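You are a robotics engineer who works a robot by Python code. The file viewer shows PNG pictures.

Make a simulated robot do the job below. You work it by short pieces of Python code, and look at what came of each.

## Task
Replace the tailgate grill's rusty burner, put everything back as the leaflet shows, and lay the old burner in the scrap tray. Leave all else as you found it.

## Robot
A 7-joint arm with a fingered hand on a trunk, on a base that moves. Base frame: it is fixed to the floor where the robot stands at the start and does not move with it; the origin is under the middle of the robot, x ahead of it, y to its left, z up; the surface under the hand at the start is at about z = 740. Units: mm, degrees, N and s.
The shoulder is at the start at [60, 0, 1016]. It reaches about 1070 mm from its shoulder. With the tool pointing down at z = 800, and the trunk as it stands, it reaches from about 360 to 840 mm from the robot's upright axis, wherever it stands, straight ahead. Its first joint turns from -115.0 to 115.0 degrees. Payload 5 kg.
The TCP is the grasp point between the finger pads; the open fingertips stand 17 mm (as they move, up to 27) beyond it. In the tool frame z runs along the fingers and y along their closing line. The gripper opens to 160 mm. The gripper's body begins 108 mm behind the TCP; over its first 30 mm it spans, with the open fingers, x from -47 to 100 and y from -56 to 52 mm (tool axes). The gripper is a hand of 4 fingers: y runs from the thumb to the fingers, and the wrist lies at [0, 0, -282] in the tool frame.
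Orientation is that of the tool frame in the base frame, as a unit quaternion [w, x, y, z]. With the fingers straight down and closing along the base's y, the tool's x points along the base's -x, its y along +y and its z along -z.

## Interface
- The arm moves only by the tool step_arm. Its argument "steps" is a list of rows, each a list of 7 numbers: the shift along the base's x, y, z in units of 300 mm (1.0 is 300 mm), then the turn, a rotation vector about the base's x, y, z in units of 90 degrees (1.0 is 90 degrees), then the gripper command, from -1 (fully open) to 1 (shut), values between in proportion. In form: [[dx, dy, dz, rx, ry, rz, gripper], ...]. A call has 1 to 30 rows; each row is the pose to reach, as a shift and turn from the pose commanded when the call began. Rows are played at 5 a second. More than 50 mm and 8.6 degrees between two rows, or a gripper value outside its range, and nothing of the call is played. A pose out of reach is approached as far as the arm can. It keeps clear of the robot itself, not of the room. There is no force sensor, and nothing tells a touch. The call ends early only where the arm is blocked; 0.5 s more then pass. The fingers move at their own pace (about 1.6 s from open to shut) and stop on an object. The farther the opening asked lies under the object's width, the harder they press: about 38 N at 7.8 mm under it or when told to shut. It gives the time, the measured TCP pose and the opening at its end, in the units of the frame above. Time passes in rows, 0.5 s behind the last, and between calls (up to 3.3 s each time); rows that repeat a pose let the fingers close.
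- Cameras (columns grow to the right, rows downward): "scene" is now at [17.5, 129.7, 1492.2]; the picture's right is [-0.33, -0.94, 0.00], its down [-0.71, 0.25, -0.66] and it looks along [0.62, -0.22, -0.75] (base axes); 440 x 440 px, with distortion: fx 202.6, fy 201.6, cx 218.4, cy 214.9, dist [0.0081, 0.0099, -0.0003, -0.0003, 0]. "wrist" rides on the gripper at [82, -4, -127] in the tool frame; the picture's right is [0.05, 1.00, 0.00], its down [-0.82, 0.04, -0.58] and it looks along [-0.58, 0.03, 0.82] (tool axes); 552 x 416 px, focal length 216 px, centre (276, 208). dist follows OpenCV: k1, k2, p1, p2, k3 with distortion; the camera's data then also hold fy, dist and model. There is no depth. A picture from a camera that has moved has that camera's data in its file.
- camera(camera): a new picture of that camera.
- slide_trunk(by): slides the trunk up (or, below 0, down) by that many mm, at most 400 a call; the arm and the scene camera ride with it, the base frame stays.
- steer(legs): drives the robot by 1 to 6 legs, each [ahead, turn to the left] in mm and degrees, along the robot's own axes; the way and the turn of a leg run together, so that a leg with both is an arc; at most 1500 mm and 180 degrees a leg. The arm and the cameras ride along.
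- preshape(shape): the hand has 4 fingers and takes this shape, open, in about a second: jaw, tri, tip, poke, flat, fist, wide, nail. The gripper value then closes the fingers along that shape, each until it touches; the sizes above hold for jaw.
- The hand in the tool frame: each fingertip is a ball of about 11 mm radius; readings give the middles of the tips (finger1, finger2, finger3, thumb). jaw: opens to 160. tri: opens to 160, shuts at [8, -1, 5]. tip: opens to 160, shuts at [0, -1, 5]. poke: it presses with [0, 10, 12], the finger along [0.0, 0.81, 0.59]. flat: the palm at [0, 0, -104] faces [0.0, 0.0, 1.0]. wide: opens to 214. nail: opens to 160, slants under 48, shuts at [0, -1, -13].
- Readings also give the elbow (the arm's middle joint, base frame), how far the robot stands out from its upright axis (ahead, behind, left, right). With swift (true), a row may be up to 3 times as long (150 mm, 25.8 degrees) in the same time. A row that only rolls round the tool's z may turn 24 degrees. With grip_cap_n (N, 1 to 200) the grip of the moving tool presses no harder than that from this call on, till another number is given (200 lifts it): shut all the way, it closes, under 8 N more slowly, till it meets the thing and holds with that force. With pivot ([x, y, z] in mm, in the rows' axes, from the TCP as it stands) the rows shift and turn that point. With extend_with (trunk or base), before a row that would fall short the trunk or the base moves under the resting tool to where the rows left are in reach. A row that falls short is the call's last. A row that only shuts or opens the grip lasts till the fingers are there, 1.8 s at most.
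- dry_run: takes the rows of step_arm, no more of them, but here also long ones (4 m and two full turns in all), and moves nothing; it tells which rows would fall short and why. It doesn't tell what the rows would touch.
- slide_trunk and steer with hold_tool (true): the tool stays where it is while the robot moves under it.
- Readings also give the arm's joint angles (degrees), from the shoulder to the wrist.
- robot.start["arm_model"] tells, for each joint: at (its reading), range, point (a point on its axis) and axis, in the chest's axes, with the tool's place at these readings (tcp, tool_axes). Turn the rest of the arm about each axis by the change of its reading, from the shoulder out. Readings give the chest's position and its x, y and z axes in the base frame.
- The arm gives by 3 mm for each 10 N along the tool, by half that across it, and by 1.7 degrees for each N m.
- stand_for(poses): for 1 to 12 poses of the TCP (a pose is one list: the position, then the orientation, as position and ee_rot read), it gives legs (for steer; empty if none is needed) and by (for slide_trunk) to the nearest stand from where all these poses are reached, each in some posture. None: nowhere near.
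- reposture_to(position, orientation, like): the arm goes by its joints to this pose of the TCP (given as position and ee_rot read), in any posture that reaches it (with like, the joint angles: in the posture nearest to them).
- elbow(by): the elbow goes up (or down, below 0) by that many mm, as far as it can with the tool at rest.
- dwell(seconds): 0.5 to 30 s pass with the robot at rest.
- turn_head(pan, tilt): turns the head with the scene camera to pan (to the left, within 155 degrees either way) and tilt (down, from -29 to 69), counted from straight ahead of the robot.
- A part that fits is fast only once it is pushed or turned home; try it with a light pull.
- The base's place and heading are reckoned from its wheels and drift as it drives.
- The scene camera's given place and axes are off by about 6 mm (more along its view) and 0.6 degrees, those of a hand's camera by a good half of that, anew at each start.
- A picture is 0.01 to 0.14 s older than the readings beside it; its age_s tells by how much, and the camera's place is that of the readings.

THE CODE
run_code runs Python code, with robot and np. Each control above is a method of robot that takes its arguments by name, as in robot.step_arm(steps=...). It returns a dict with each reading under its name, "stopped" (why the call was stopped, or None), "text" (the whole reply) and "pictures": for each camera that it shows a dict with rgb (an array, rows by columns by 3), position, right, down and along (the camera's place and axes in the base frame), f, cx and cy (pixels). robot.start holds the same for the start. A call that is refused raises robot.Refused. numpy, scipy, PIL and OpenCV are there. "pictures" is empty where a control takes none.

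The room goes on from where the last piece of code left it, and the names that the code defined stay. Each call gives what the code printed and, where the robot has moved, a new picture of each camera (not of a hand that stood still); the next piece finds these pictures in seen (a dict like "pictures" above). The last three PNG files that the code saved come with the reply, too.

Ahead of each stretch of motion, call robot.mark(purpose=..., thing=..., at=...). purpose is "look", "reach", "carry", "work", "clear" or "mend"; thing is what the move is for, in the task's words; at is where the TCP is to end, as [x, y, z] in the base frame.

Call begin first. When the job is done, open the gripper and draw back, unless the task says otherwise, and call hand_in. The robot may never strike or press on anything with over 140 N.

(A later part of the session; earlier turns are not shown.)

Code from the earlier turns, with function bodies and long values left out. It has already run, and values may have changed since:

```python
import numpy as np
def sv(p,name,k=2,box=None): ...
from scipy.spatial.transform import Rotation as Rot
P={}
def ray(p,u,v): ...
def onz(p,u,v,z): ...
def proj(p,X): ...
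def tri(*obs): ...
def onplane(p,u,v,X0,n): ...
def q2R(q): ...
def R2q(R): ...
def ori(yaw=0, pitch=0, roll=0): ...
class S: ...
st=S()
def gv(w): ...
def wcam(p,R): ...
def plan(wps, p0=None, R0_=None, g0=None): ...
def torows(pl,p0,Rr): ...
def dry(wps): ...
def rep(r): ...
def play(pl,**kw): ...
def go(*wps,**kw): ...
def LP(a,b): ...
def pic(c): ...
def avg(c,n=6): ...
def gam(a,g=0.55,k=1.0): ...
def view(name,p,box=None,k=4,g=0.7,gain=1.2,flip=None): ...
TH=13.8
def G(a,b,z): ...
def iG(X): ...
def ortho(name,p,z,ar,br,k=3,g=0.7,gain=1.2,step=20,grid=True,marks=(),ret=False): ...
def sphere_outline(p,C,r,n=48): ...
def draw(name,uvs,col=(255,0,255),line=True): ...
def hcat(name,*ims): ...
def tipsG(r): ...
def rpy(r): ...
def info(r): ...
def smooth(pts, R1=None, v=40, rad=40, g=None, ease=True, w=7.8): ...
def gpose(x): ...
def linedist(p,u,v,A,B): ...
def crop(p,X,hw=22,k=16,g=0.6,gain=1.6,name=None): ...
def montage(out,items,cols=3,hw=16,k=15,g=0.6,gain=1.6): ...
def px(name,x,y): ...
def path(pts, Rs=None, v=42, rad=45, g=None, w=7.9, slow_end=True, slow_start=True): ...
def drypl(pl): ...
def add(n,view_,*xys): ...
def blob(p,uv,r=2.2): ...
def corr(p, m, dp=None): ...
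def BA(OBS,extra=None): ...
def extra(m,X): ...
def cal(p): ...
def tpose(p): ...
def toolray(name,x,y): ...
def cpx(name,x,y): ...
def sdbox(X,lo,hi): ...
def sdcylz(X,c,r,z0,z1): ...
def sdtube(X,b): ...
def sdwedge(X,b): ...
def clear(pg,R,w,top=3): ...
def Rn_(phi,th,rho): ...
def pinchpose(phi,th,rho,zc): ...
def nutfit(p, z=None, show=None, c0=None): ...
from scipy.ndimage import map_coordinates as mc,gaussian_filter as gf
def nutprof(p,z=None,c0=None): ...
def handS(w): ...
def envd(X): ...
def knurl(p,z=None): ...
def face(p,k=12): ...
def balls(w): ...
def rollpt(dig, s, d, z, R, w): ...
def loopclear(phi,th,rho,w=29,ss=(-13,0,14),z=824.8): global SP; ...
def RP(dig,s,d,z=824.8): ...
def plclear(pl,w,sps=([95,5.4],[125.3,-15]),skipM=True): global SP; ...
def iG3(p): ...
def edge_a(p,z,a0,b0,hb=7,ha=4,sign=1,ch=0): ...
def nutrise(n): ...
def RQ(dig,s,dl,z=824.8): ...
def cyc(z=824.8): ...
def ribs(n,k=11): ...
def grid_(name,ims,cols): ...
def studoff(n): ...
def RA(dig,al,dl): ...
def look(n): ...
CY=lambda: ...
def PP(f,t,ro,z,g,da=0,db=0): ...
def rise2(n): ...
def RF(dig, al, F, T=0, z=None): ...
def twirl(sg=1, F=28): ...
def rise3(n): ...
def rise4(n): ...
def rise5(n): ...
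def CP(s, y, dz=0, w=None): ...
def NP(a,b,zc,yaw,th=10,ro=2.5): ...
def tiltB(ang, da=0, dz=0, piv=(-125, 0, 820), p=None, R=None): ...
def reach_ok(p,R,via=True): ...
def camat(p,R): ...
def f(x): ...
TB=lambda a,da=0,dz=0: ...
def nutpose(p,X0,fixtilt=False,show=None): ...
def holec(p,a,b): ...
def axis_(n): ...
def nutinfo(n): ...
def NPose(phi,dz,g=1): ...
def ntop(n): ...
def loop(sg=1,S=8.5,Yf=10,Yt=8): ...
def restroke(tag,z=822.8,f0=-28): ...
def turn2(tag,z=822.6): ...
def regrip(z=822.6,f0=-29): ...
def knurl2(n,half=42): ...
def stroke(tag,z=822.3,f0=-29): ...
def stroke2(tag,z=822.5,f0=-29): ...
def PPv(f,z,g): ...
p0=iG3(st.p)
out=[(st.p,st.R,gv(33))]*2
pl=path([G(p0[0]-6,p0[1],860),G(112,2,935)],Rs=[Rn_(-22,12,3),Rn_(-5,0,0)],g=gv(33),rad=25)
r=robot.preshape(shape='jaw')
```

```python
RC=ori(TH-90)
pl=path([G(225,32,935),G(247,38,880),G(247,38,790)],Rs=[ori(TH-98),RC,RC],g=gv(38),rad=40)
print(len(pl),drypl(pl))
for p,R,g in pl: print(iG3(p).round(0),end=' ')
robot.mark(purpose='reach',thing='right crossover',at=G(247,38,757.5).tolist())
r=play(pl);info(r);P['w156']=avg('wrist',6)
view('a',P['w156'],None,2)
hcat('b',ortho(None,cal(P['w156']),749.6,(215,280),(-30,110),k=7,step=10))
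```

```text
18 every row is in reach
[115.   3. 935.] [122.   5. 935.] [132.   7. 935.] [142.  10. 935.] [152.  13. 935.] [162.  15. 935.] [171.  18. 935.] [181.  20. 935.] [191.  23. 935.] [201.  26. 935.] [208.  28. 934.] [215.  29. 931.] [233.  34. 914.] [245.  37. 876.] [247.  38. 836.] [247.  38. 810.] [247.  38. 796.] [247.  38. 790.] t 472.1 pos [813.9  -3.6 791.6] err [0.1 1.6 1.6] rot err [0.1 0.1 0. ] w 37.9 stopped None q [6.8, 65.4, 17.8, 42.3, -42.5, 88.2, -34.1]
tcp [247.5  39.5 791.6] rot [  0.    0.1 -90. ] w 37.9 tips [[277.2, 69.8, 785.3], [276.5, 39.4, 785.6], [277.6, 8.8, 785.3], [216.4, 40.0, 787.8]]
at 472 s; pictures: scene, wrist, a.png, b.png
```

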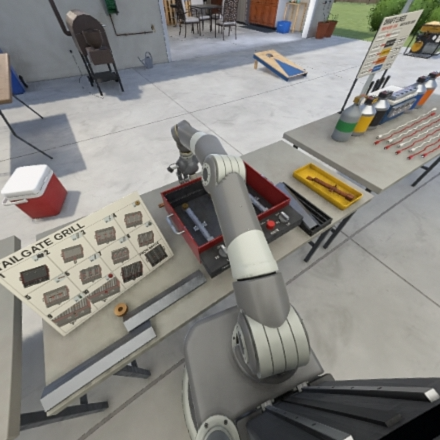

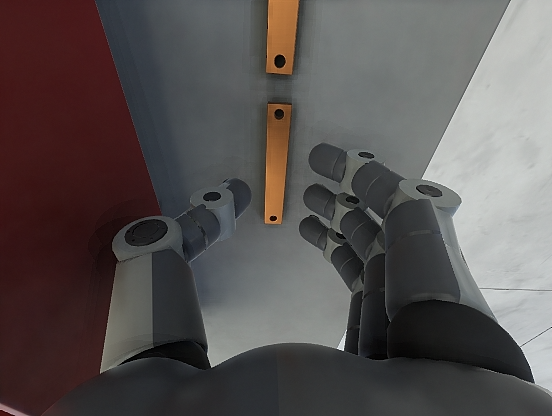

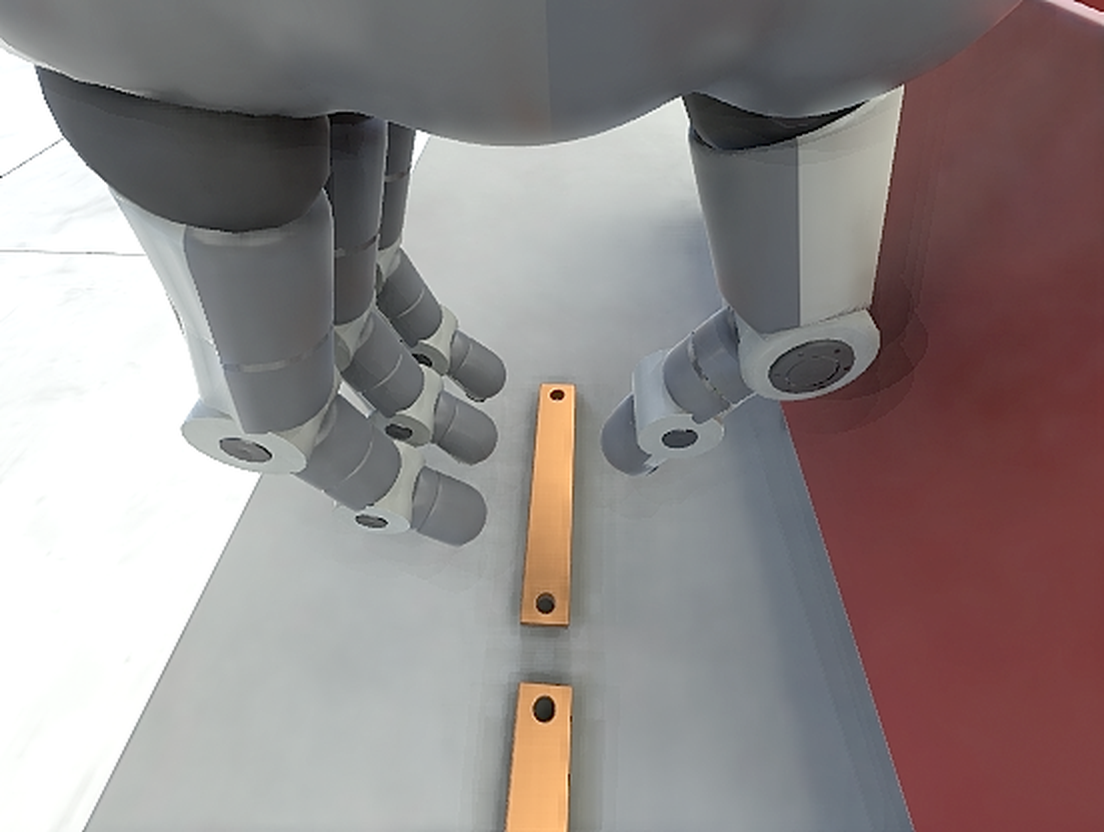

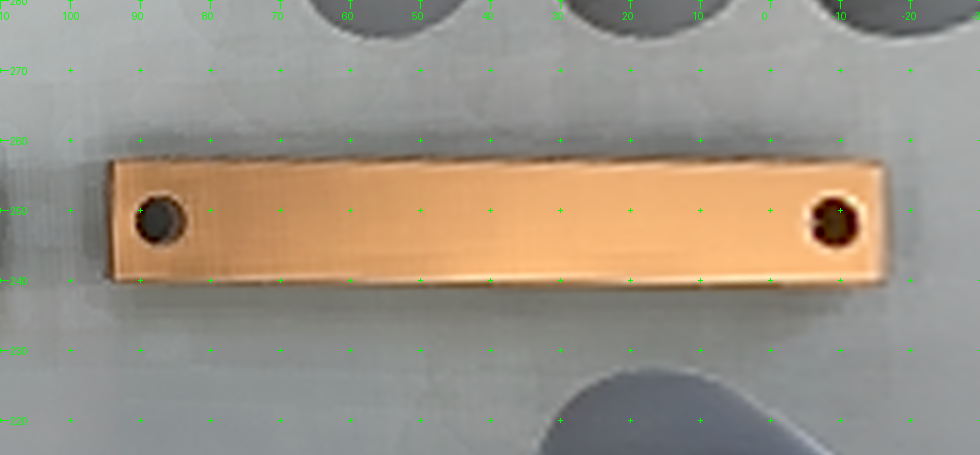

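```python
tg=G(249,38,756.3)
pl=[(G(248.5,38,775),RC,gv(34)),(G(249,38,763),RC,gv(32)),(G(249,38,758),RC,gv(32)),(tg,RC,gv(32))]
r=play(pl,grip_cap_n=22);info(r)
r=play([(tg,RC,1.)]*2);info(r);P['w157']=avg('wrist',6)
view('a',P['w157'],(176,120,376,340),4)
```

```text
t 473.0 pos [816.9  -4.1 757.8] err [1.2 0.6 1.5] rot err [0.1 0.1 0. ] w 32.9 stopped None q [6.7, 68.2, 17.6, 41.6, -41.9, 85.5, -33.1]
tcp [250.3  38.3 757.8] rot [  0.    0.1 -90. ] w 32.9 tips [[277.4, 68.1, 751.4], [276.8, 38.4, 751.8], [277.2, 8.3, 752.3], [222.6, 38.6, 753.6]]
t 473.9 pos [814.5  -5.4 758.1] err [-1.2 -0.7  1.8] rot err [-0.   0.2  0. ] w 19.0 stopped None q [6.6, 68.2, 17.6, 41.6, -42.0, 85.8, -33.2]
tcp [247.6  37.6 758.1] rot [ -0.1   0.1 -90. ] w 19.0 tips [[265.9, 67.7, 751.6], [265.3, 37.7, 751.3], [266.3, 8.1, 751.8], [224.9, 37.1, 753.8]]
at 474 s; pictures: scene, wrist, a.png
```

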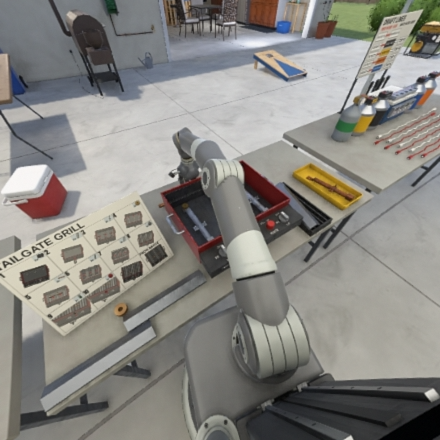

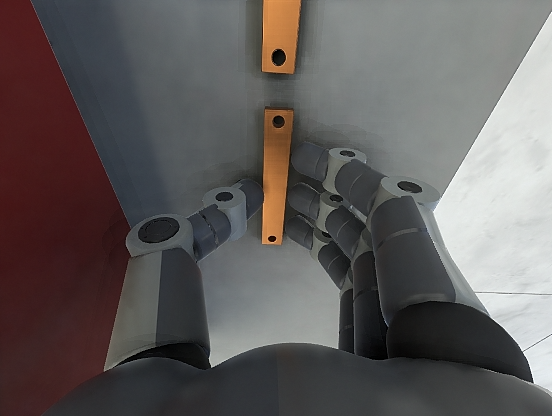

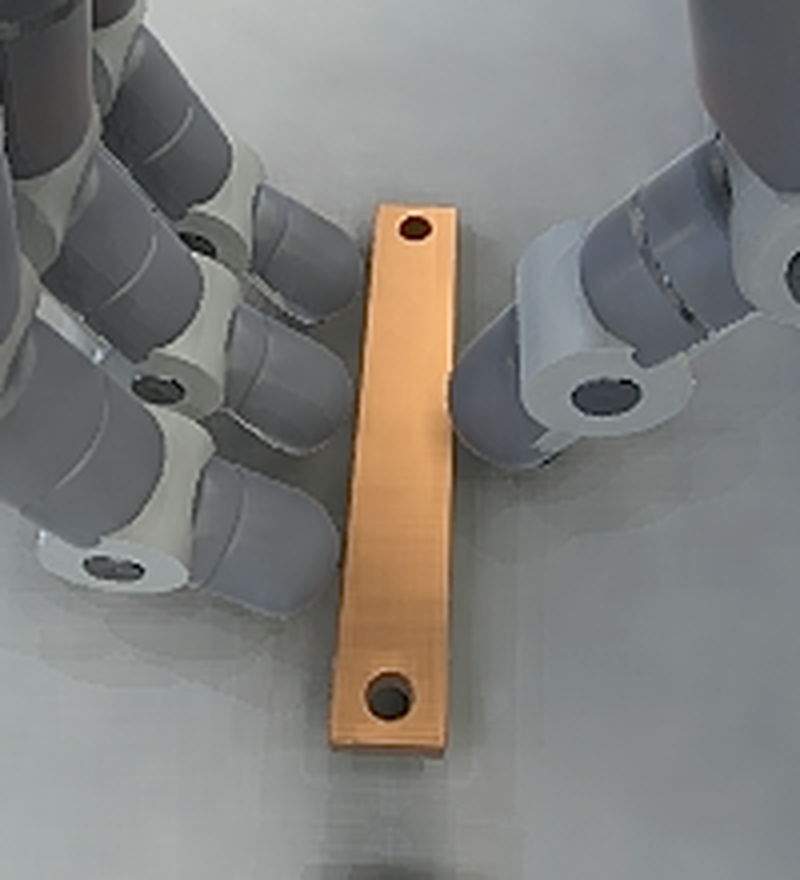

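```python
robot.mark(purpose='carry',thing='right crossover',at=G(-30,-69,840).tolist())
pl=[(tg,RC,1.),(tg+[0,0,1],RC,1.),(tg+[0,0,4],RC,1.),(tg+[0,0,10],RC,1.),(tg+[0,0,20],RC,1.)]
r=play(pl);info(r);P['w158']=avg('wrist',6)
view('a',P['w158'],(176,120,376,340),4)
```

```text
t 475.5 pos [816.5  -4.8 774.1] err [ 0.8 -0.1 -2.2] rot err [0.1 0.1 0. ] w 3.2 stopped None q [6.4, 67.2, 17.3, 40.8, -42.1, 87.6, -34.3]
tcp [249.7  37.7 774.1] rot [  0.    0.1 -90. ] w 3.2 tips [[260.5, 68.3, 766.6], [260.7, 36.9, 767.3], [261.2, 7.0, 767.1], [234.8, 38.3, 770.1]]
at 476 s; pictures: scene, wrist, a.png
```

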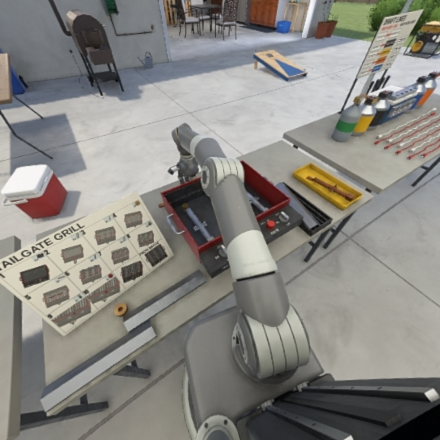

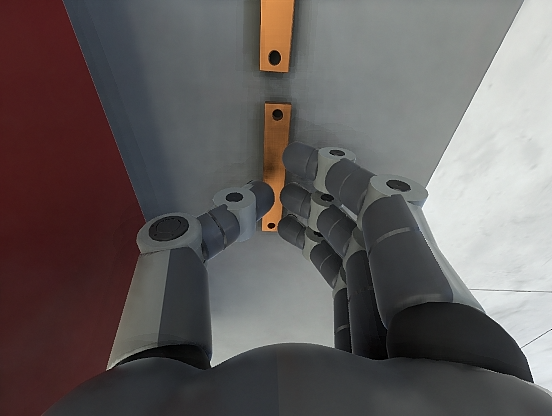

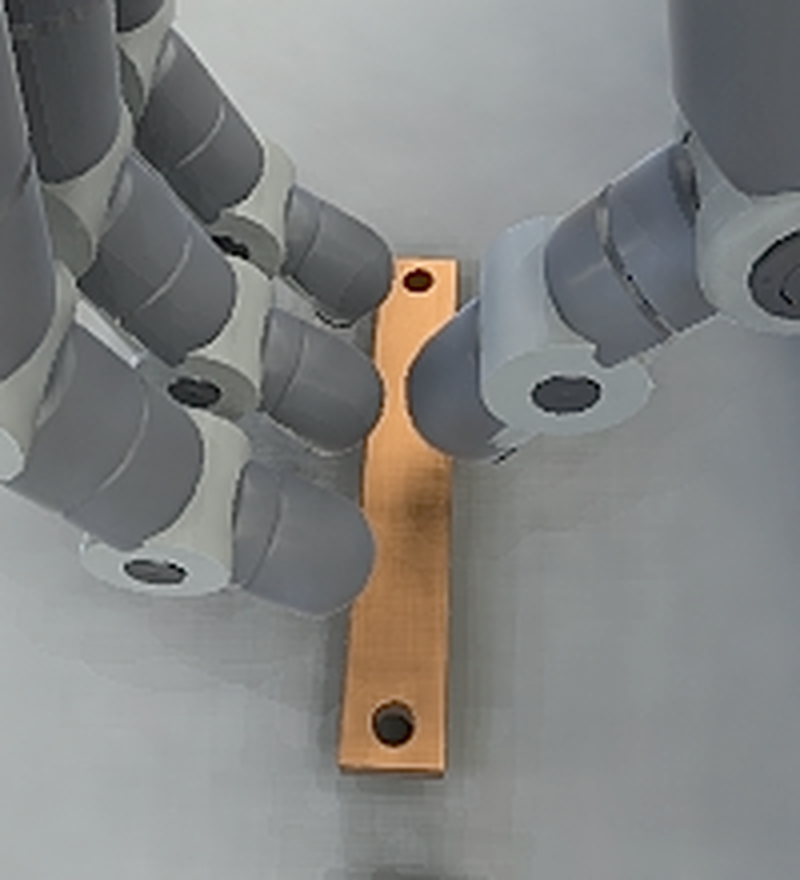

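```python
hcat('b',ortho(None,cal(P['w158']),739.5,(120,300),(-60,200),k=3,step=20))
hcat('c',ortho(None,cal(P['w155']),899,(130,180),(-60,200),k=4,step=10))
view('a',P['w158'],None,2)
```

```text
at 476 s; pictures: b.png, c.png, a.png
```

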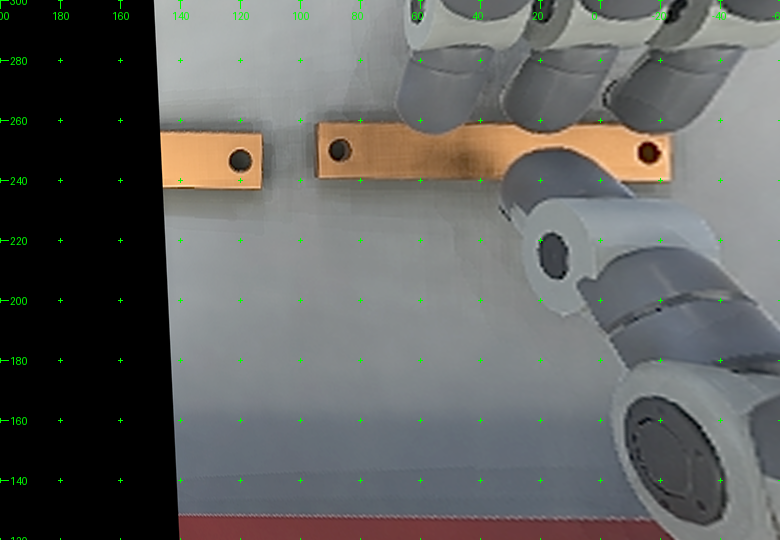

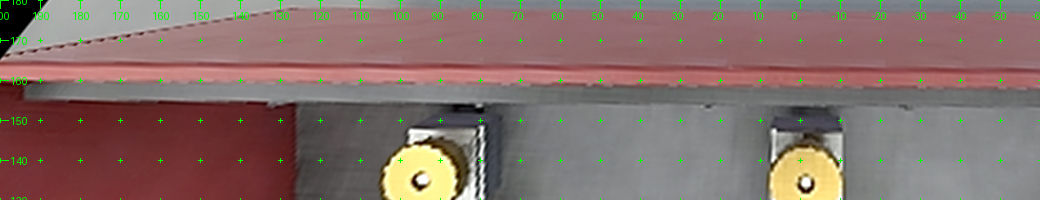

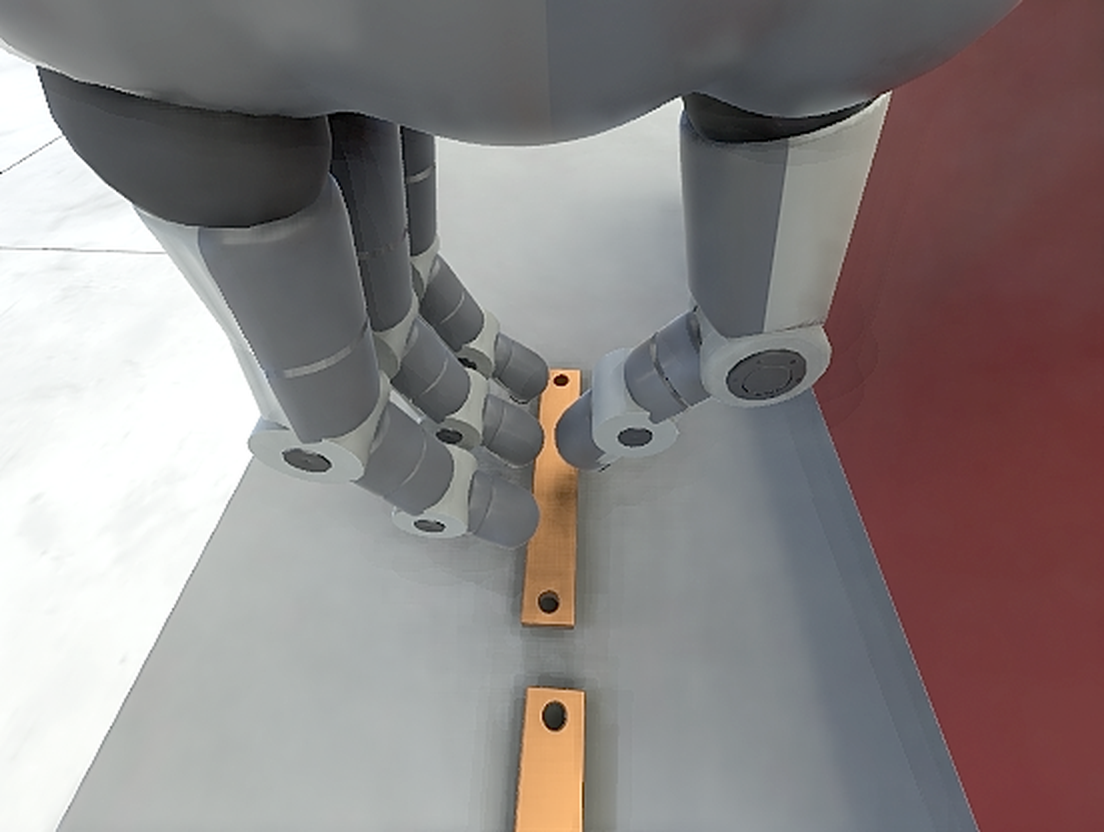

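```python
robot.mark(purpose='mend',thing='right crossover',at=G(250,38,926).tolist())
r=play(path([G(250,38,926)],g=gv(30),v=48));info(r)
r=robot.preshape(shape='nail');st.g=-1
robot.mark(purpose='reach',thing='right crossover',at=G(250,38,745).tolist())
r=play([(st.p,RC,gv(28))]*2+[(G(251,38,918),RC,gv(28)),(G(251,38,905),RC,gv(28))]);info(r);print(np.round(r['fingertips'],1))
P['w159']=avg('wrist',6);view('a',P['w159'],None,2)
```

```text
t 477.2 pos [818.3  -1.4 926.2] err [1.6 3.1 0.2] rot err [0.1 0.1 0. ] w 28.1 stopped None q [2.3, 65.8, 11.3, 20.2, -48.7, 115.7, -50.7]
tcp [252.3  40.6 926.2] rot [  0.    0.1 -90. ] w 28.1 tips [[278.9, 71.0, 919.1], [278.8, 40.7, 918.9], [277.5, 10.8, 919.4], [225.0, 40.9, 922.5]]
t 481.6 pos [818.   -3.4 905.9] err [0.3 0.8 0.9] rot err [0.1 0.1 0. ] w 28.7 stopped None q [3.1, 64.8, 12.4, 25.3, -46.7, 110.2, -47.3]
tcp [251.5  38.7 905.9] rot [  0.    0.1 -90. ] w 28.7 tips [[375.9, 68.9, 920.2], [276.4, 38.1, 917.2], [376.5, 9.3, 920.5], [224.0, 38.5, 920.0]]
[[ 30.2 124.4 -14.4]
 [ -0.6  24.9 -11.3]
 [-29.4 125.  -14.8]
 [ -0.2 -27.5 -14.1]]
at 482 s; pictures: scene, wrist, a.png
```

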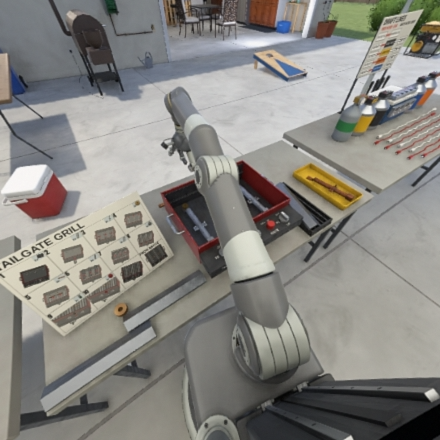

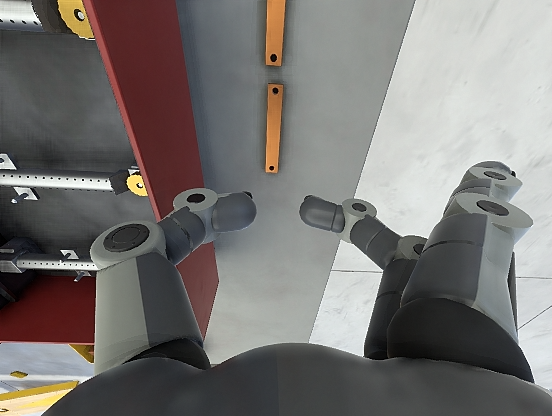

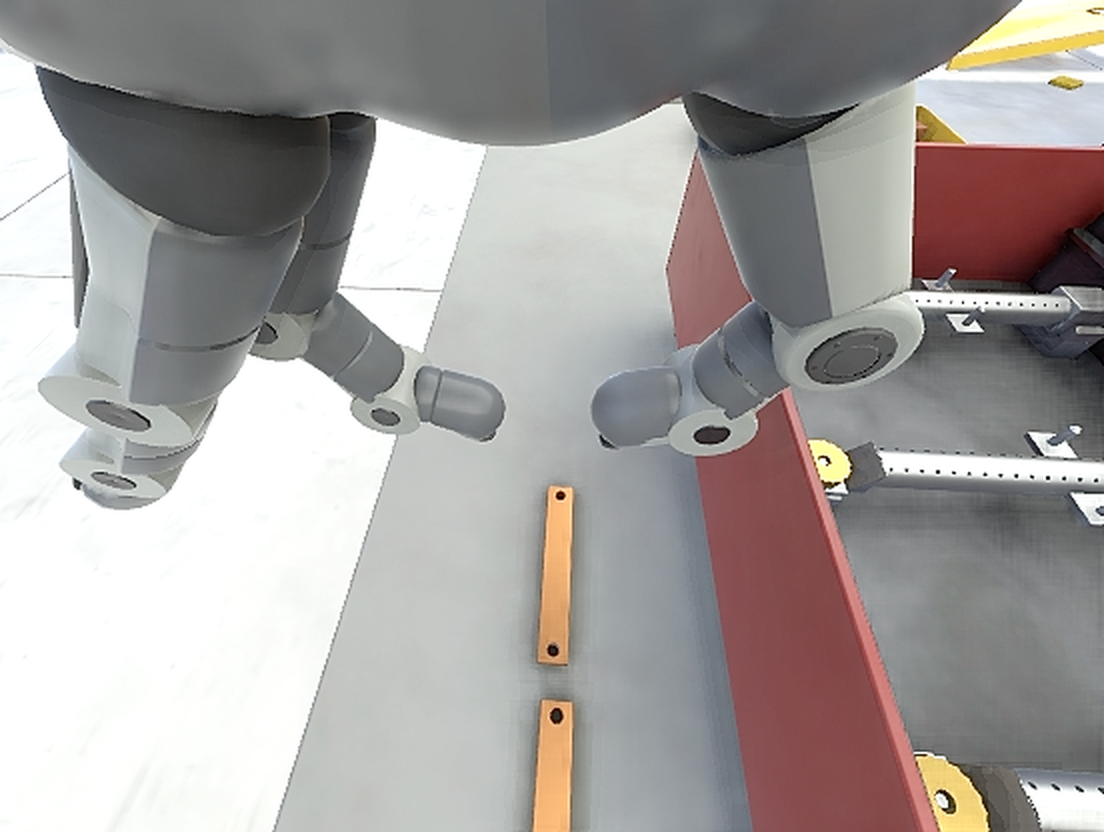

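```python
def toolpt(p,u,v,x):
    # u,v in the flipped, x2 view
    U,V_=552-u/2,416-v/2
    o,d=ray(cal(p),U,V_);tp,tR=tpose(p);o=tR.inv().apply(o-tp);d=tR.inv().apply(d);return (o+d*(x-o[0])/d[0]).round(1)
for nm,u,v in [('w156',810,367),('w156',880,355),('w159',850,355),('w159',924,335),('w159',712,435),('w159',712,457),('w159',382,416),('w159',385,434)]:
    print(nm,u,v,[toolpt(P[nm],u,v,x).tolist() for x in (10,14,17)])
for u,v in [(590,408),(505,410),(604,443),(490,437),(600,437),(495,432)]:
    print(u,v,[toolpt(P['w159'],u,v,x).tolist() for x in (0,4)])
view('a',P['w159'],(160,160,400,240),5)
```

```text
w156 810 367 [[10.0, -65.0, -46.8], [14.0, -61.8, -51.0], [17.0, -59.4, -54.3]]
w156 880 355 [[10.0, -79.0, -51.7], [14.0, -75.1, -55.7], [17.0, -72.1, -58.7]]
w159 850 355 [[10.0, -72.2, -51.4], [14.0, -68.6, -55.4], [17.0, -65.9, -58.4]]
w159 924 335 [[10.0, -84.7, -58.4], [14.0, -80.4, -62.0], [17.0, -77.2, -64.8]]
w159 712 435 [[10.0, -50.4, -14.9], [14.0, -47.9, -20.9], [17.0, -46.1, -25.3]]
w159 712 457 [[10.0, -54.3, -1.7], [14.0, -51.6, -8.4], [17.0, -49.6, -13.4]]
w159 382 416 [[10.0, 51.7, -18.8], [14.0, 48.7, -24.6], [17.0, 46.4, -28.9]]
w159 385 434 [[10.0, 54.1, -8.5], [14.0, 50.9, -14.8], [17.0, 48.6, -19.6]]
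590 408 [[0.0, -12.9, -13.2], [4.0, -12.5, -18.6]]
505 410 [[0.0, 15.4, -10.5], [4.0, 14.5, -16.0]]
604 443 [[0.0, -19.5, 8.0], [4.0, -18.8, 1.6]]
490 437 [[0.0, 22.6, 6.7], [4.0, 21.3, 0.4]]
600 437 [[0.0, -17.6, 4.0], [4.0, -17.0, -2.2]]
495 432 [[0.0, 20.3, 3.2], [4.0, 19.1, -2.9]]
at 482 s; pictures: a.png
```

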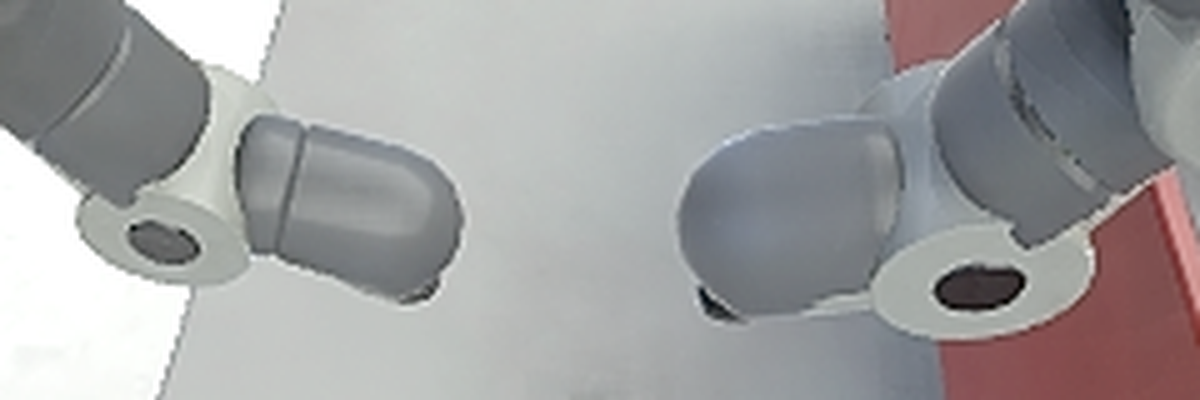

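```python
def hole(p,c,z,R=3.75,w=7):
    # dark disc on copper: centre in the plane z
    k=10;c=np.array(c,float)
    for it in range(3):
        o=ortho(None,cal(p),z,(c[0]-w,c[0]+w),(c[1]-w,c[1]+w),k=k,g=1,gain=1,ret=True).astype(float)
        Y=gf(o[...,0],1.5);ang=np.radians(np.arange(0,360,4.));rr=np.arange(22,52,.5);n=o.shape[0]
        pr=mc(Y,[n/2-.5-np.outer(np.cos(ang),rr),n/2-.5-np.outer(np.sin(ang),rr)],order=1);gr=np.gradient(pr,axis=1);re=rr[gr.argmax(1)]
        A=np.stack([np.ones_like(ang),np.cos(ang),np.sin(ang)],1);w_=np.ones_like(ang)
        for _ in range(4):
            x=np.linalg.lstsq(A*w_[:,None],re*w_,rcond=None)[0];res=re-A@x;w_=1/(1+(res/3)**2)
        c=c+x[1:]/k
    return np.r_[c,x[0]/k].round(2)
for n in ('w156','w157','w158','w159'):
    print(n,hole(P[n],(248.5,87),749.6),hole(P[n],(248.5,-9),749.6),hole(P[n],(246,119),749.6))
for u,v in [(485,147),(395,435),(275,830)]: print(iG3(onz(cal(P['w159']),552-u/2,416-v/2,739.5)).round(0))
pl=path([G(250,38,790),G(250,38,750)],g=gv(28),v=46)
print(drypl(pl+[(G(250,38,737),RC,gv(28))]))
```

```text
w156 [248.4  87.    3.6] [248.1  -9.3   3.5] [247.1 118.8   3.6]
w157 [248.   89.5   3.6] [247.6  -6.5   3.5] [246.4 121.2   3.7]
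w158 [249.6  88.7   3.6] [248.8  -7.8   3.5] [246.2 119.9   3.7]
w159 [251.   88.6   3.2] [250.   -9.1   3.4] [247.5 119.7   3.6]
[ 383. -574.  740.]
[386. -61. 740.]
[385. 173. 740.]
every row is in reach
at 482 s; pictures: scene, wrist
```

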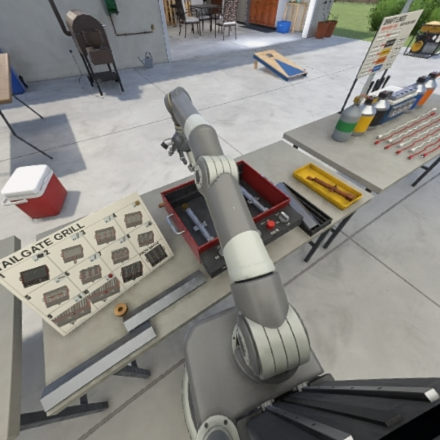

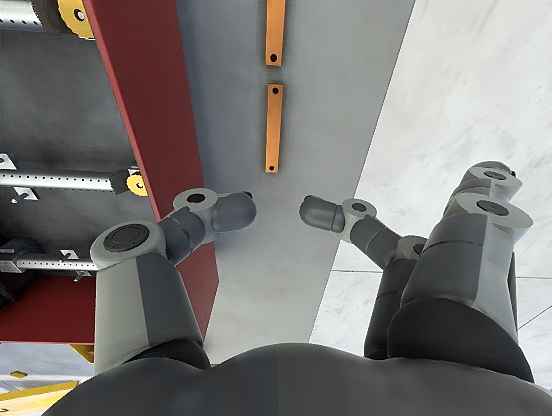

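```python
tg=G(250,39.3,737.5)
pl=path([G(250.5,39.3,746)],g=gv(28),v=46)+[(G(250,39.3,741),RC,gv(28)),(tg,RC,gv(28))]
r=play(pl,grip_cap_n=15);info(r)
r=play([(tg,RC,1.)]*4);info(r);print(np.round(r['fingertips'],1));P['w160']=avg('wrist',6)
view('a',P['w160'],(156,120,396,340),4)
```

```text
t 483.8 pos [817.9  -2.7 738.5] err [1.5 0.5 1. ] rot err [0.1 0.1 0. ] w 28.7 stopped None q [6.3, 69.5, 17.1, 41.6, -41.0, 83.7, -32.3]
tcp [251.6  39.4 738.5] rot [  0.    0.1 -90. ] w 28.7 tips [[376.0, 69.6, 752.8], [276.5, 38.8, 749.8], [376.6, 10.0, 753.1], [224.1, 39.2, 752.6]]
t 485.1 pos [818.1  -1.9 738. ] err [1.7 1.3 0.5] rot err [ 0.3 -0.4  0. ] w 13.3 stopped None q [6.4, 69.3, 17.3, 42.0, -40.8, 83.1, -32.0]
tcp [252.   40.2 738. ] rot [  0.5  -0.2 -90. ] w 13.3 tips [[369.9, 70.6, 748.5], [266.6, 39.4, 751.4], [369.1, 10.8, 748.6], [232.0, 40.2, 752.6]]
[[ 30.5 118.   -9.5]
 [ -0.7  14.7 -13.3]
 [-29.3 117.2  -9.8]
 [  0.1 -19.8 -14.7]]
at 485 s; pictures: scene, wrist, a.png
```

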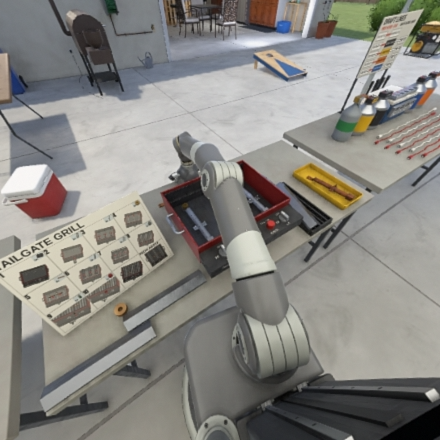

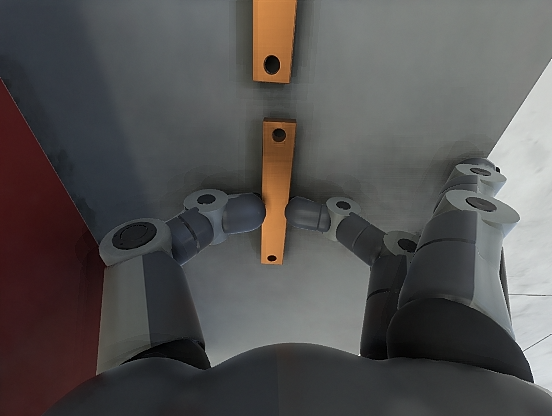

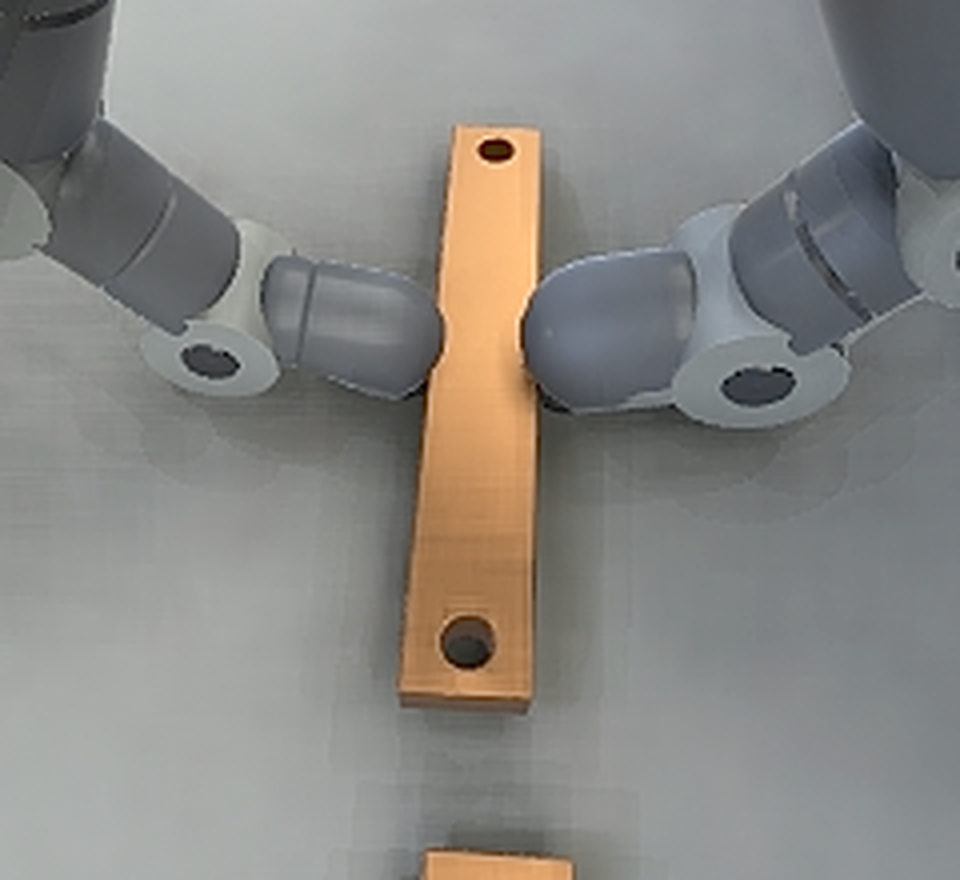

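```python
robot.mark(purpose='carry',thing='right crossover',at=G(-30,-69,822).tolist())
pl=[(tg+[0,0,dz],RC,1.) for dz in (3,9,17,26,36)]
r=play(pl);info(r);print(np.round(r['fingertips'],1));P['w161']=avg('wrist',6)
view('a',P['w161'],(156,120,396,340),4)
```

```text
t 486.5 pos [817.3  -3.5 773.9] err [ 0.9 -0.3  0.4] rot err [0.2 0.  0. ] w 9.9 stopped None q [6.2, 66.9, 16.6, 41.3, -41.3, 87.2, -34.1]
tcp [250.8  38.8 773.9] rot [  0.1   0.1 -90. ] w 9.9 tips [[351.0, 69.4, 771.9], [265.5, 38.8, 786.0], [345.7, 8.6, 769.2], [230.5, 37.8, 788.5]]
[[ 30.6 100.2   2.1]
 [  0.   14.7 -12.1]
 [-30.2  94.9   4.6]
 [ -1.  -20.3 -14.6]]
at 487 s; pictures: scene, wrist, a.png
```

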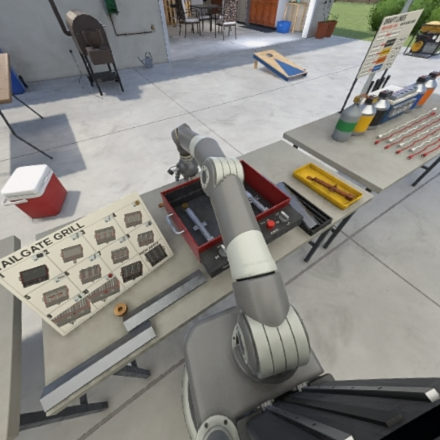

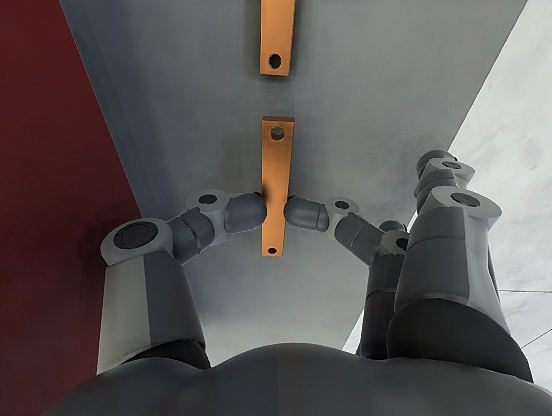

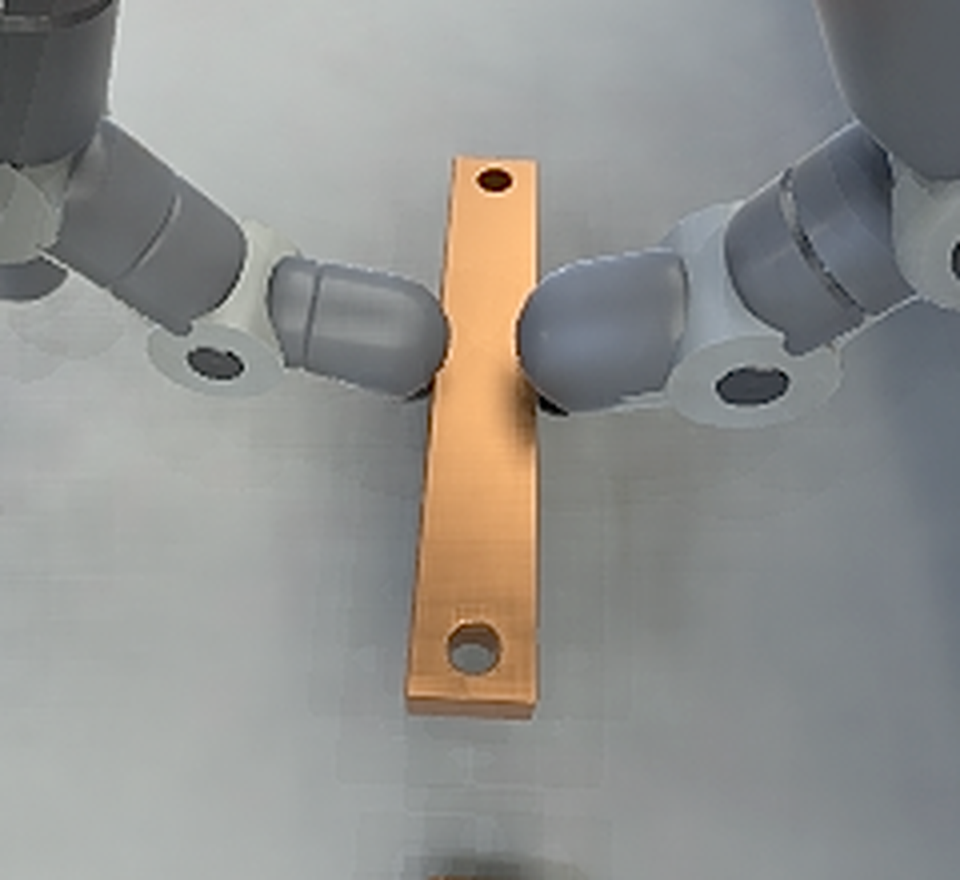

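```python
from scipy.optimize import least_squares
XM=np.array([[-55,9,0],[-55,-9,0],[55,9,0],[55,-9,0],[-48.5,0,0],[48.5,0,0.]])  # tool-like axes: x toward camera, y toward fingers
def xpose(n,pts,box=(156,120),k=4):
    p=cal(P[n]);tp,tR=tpose(P[n]);uv=np.array([[552-(box[0]+u/k),416-(box[1]+v/k)] for u,v in pts])
    def f(x):
        X=tp+tR.apply(Rot.from_rotvec(np.radians(x[3:6])).apply(XM)+x[:3]);return np.r_[(proj(p,X)-uv).ravel(),x[3]*0.02]
    s=least_squares(f,[0,0,-10,0,0,0]);return s.x.round(1),np.abs(s.fun).max().round(2)
print(xpose('w160',[(453,126),(540,127),(400,691),(531,695),(496,150),(468,642)]))
print(xpose('w161',[(453,157),(536,158),(406,693),(537,697),(494,180),(474,648)]))
```

```text
(array([-0.5, -1. , -7.1,  2. , -2.9,  0.3]), np.float64(0.39))
(array([-0.6, -1.3, -2. ,  1. ,  0.7, -0.4]), np.float64(0.25))
at 487 s; pictures: none, as the robot has not moved
```

```python
def xfit(n,x0,show=None):
    # refine the crossover's pose in the tool frame on its edges (red channel minus blue)
    p=cal(P[n]);tp,tR=tpose(P[n]);im=P[n]['rgb'].astype(float);Cc=gf(im[...,0]-im[...,2],0.6);Rr=gf(im[...,0],0.6)
    pts=[];nr=[];ty=[]
    for x in list(np.arange(-52,-18,3.))+list(np.arange(20,53,3.)):
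        for s in (1,-1): pts.append([x,s*XW,0]);nr.append([0,s,0]);ty.append(0)
    for y in (-6,-3,0,3,6): pts.append([-XL,y,0]);nr.append([-1,0,0]);ty.append(0)
    for s in (1,-1):
        for a in np.radians(np.arange(0,360,20)): pts.append([s*XH+3.6*np.cos(a),3.6*np.sin(a),0]);nr.append([-np.cos(a),-np.sin(a),0]);ty.append(1)
    pts=np.array(pts);nr=np.array(nr,float);ty=np.array(ty);x=np.array(x0,float)
    W=lambda x,Q: tp+tR.apply(Rot.from_rotvec(np.radians(x[3:6])).apply(Q)+x[:3])
    for it in range(4):
        u0=proj(p,W(x,pts));d=proj(p,W(x,pts+nr*.5))-u0;d/=np.linalg.norm(d,axis=1)[:,None];tt=np.arange(-2.5,2.51,.1)*(1 if it else 1.4)
        S=u0[:,None]+d[:,None]*tt[None,:,None]-.5
        pr=mc(Rr,[S[...,1],S[...,0]],order=3);g=-np.gradient(pr,axis=1);m=u0+d*tt[g.argmax(1)][:,None]
        s=least_squares(lambda x:np.r_[((proj(p,W(x,pts))-m)*d).sum(1),x[3]*.05],x,loss='soft_l1',f_scale=.3);x=s.x
    return x.round(2),np.std(s.fun).round(2),[iG3(q).round(1) for q in W(x,np.array([[XH,0,0],[-XH,0,0]]))]
XW,XL,XH=8.8,55.3,48.8
print(xfit('w160',[-.5,-1,-7,0,-2.9,.3]));x161=xfit('w161',[-.6,-1.3,-2,0,.7,-.4]);print(x161)
r=play(path([G(250,39,935)],v=34));info(r);P['w162']=avg('wrist',6);print(xfit('w162',x161[0]))
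view('a',P['w162'],(156,120,396,340),4)
```

```text
(array([-0.4, -1.1, -7.8,  1.1, -1.5,  0.3]), np.float64(0.2), [array([250.8,  89. , 746. ]), array([250.2,  -8.6, 748. ])])
(array([-0.9, -1.4, -1.4, -0.1,  1. , -0.3]), np.float64(0.24), [array([250. ,  87.3, 776. ]), array([250.6, -10.2, 774.1])])
t 488.6 pos [818.1  -4.2 934. ] err [ 1.6 -0.7 -1. ] rot err [ 0.1 -0.1  0.2] w 9.8 stopped None q [2.0, 66.9, 10.7, 16.9, -50.0, 118.9, -53.0]
tcp [251.4  37.9 934. ] rot [  0.1  -0.  -89.8] w 9.8 tips [[347.0, 68.0, 929.1], [266.1, 38.0, 946.1], [346.3, 8.2, 929.0], [231.1, 36.8, 948.6]]
(array([-0.7, -1.5, -1.7,  5.8,  1.5, -0.3]), np.float64(0.45), [array([251.1,  86.7, 937.9]), array([251.7, -10.9, 935. ])])
at 489 s; pictures: scene, wrist, a.png
```

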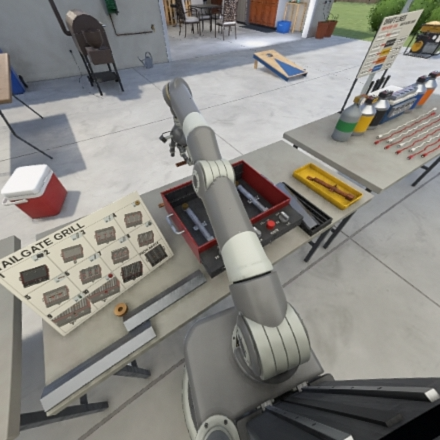

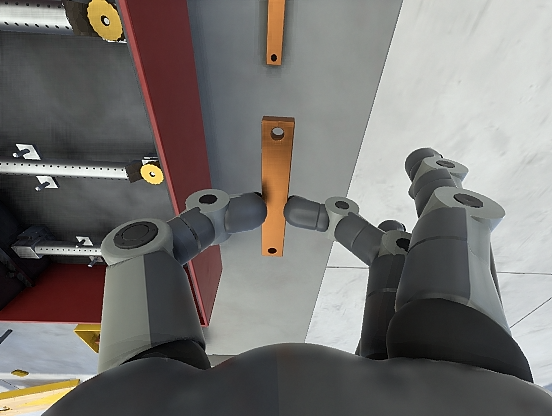

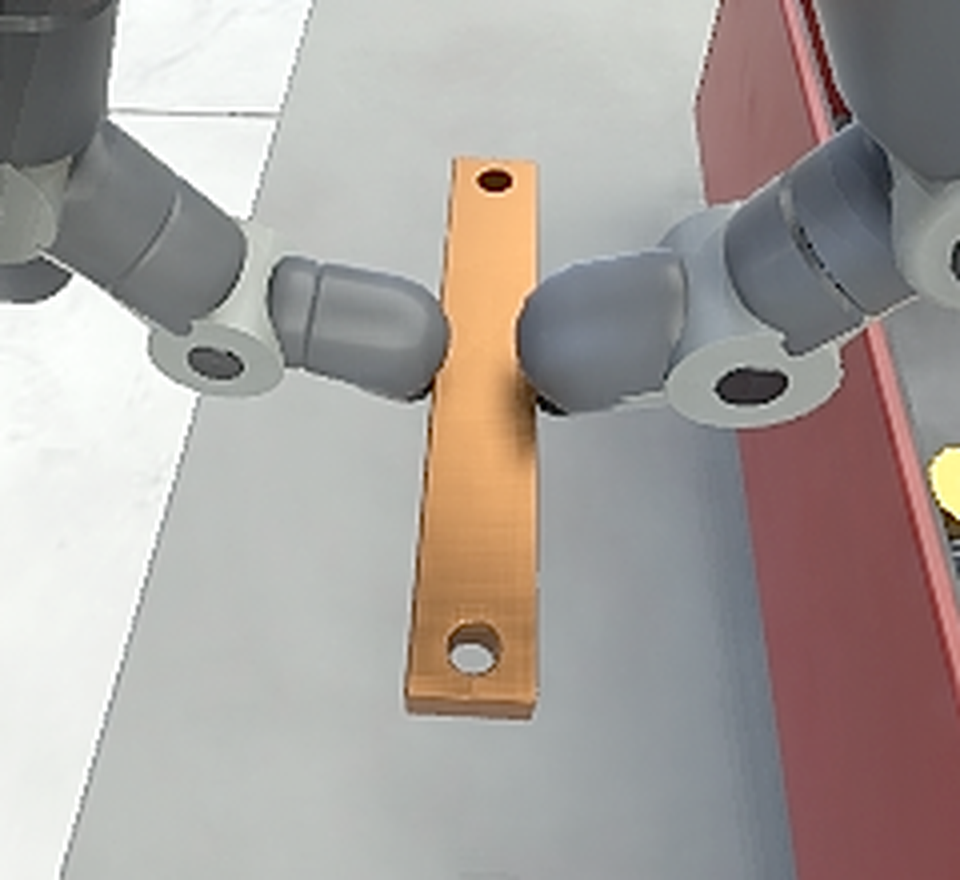

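```python
pl=path([G(-29,-69,937),G(-29,-69,853)],v=36,rad=42)
print(len(pl),drypl(pl))
for p,R,g in pl: print(iG3(p).round(0),end=' ')
r=play(pl);info(r);P['w163']=avg('wrist',8);x163=xfit('w163',x161[0]);print(x163)
view('a',P['w163'],(176,120,376,340),5)
```

```text
14 every row is in reach
[239.  35. 935.] [218.  27. 935.] [187.  15. 935.] [157.   3. 936.] [126.  -9. 936.] [ 96. -21. 936.] [ 65. -33. 936.] [ 34. -44. 937.] [  4. -56. 936.] [-22. -66. 922.] [-29. -69. 891.] [-29. -69. 869.] [-29. -69. 858.] [-29. -69. 853.] t 491.8 pos [ 571.6 -175.9  853. ] err [ 0.3 -1.   0. ] rot err [0. 0. 0.] w 9.4 stopped None q [32.9, 27.4, 17.6, 101.6, -26.6, 61.6, -41.5]
tcp [-28.9 -70.  853. ] rot [  0.   0. -90.] w 9.4 tips [[66.8, -40.2, 847.9], [-14.2, -70.0, 865.1], [65.9, -100.0, 847.9], [-49.2, -71.0, 867.6]]
(array([-0.9, -1.4, -1.9, -0.7,  1.7, -0.3]), np.float64(0.41), [array([-29.4, -22.5, 856.1]), array([ -28.8, -120.1,  853. ])])
at 492 s; pictures: scene, wrist, a.png
```

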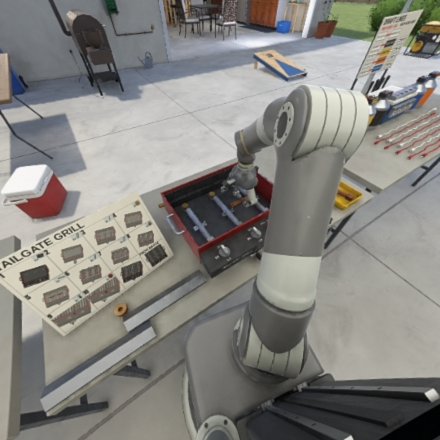

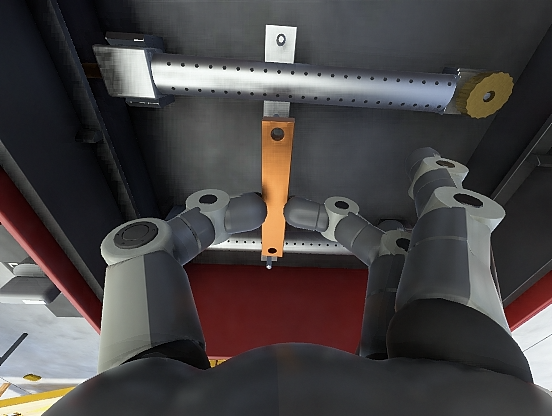

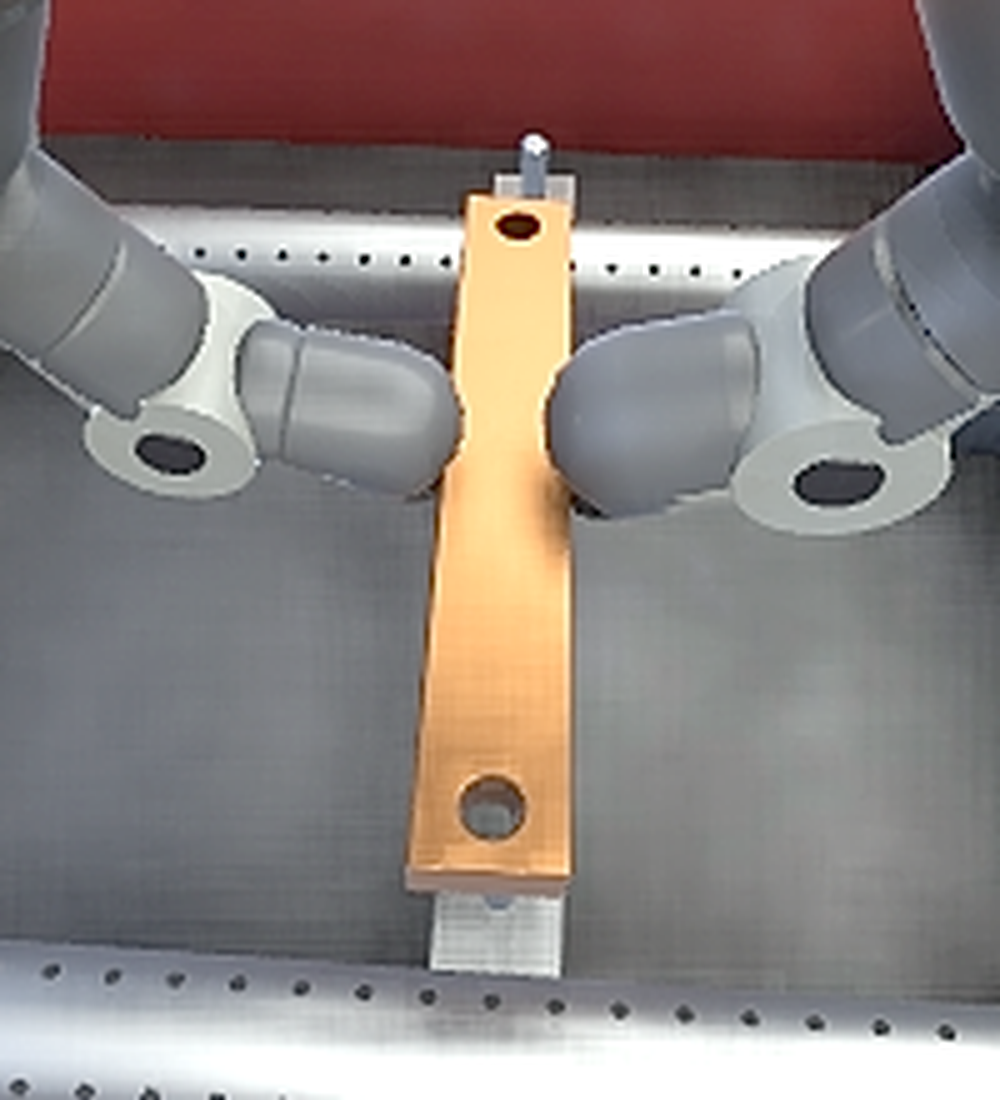

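```python
p=cal(P['w163'])
def fl(u,v,box=(176,120),k=5): return 552-(box[0]+u/k),416-(box[1]+v/k)
for z in (832,834,836): print('far top',z,iG3(onz(p,*fl(535,147),z)).round(1))
print('near base edge',iG3(onz(p,*fl(497,909),821)).round(1))
print('cam',iG3(p['position']).round(1))
hcat('b',ortho(None,p,821,(-50,-10),(-45,45),k=12,step=5,g=1,gain=1.1))
hcat('c',ortho(None,p,835,(-50,-10),(-145,-100),k=12,step=5,g=1,gain=1.1),ortho(None,p,821,(-50,-10),(-145,-100),k=12,step=5,g=1,gain=1.1))
hcat('a',ortho(None,cal(P['w155']),821,(-60,-10),(-145,145),k=5,step=10,g=1,gain=1.1))
```

```text
far top 832 [ -30.9 -165.8  832. ]
far top 834 [ -30.9 -163.3  834. ]
far top 836 [ -30.9 -160.9  836. ]
near base edge [-29.8 -19.2 821. ]
cam [-32.3  14.  979.8]
at 492 s; pictures: b.png, c.png, a.png
```

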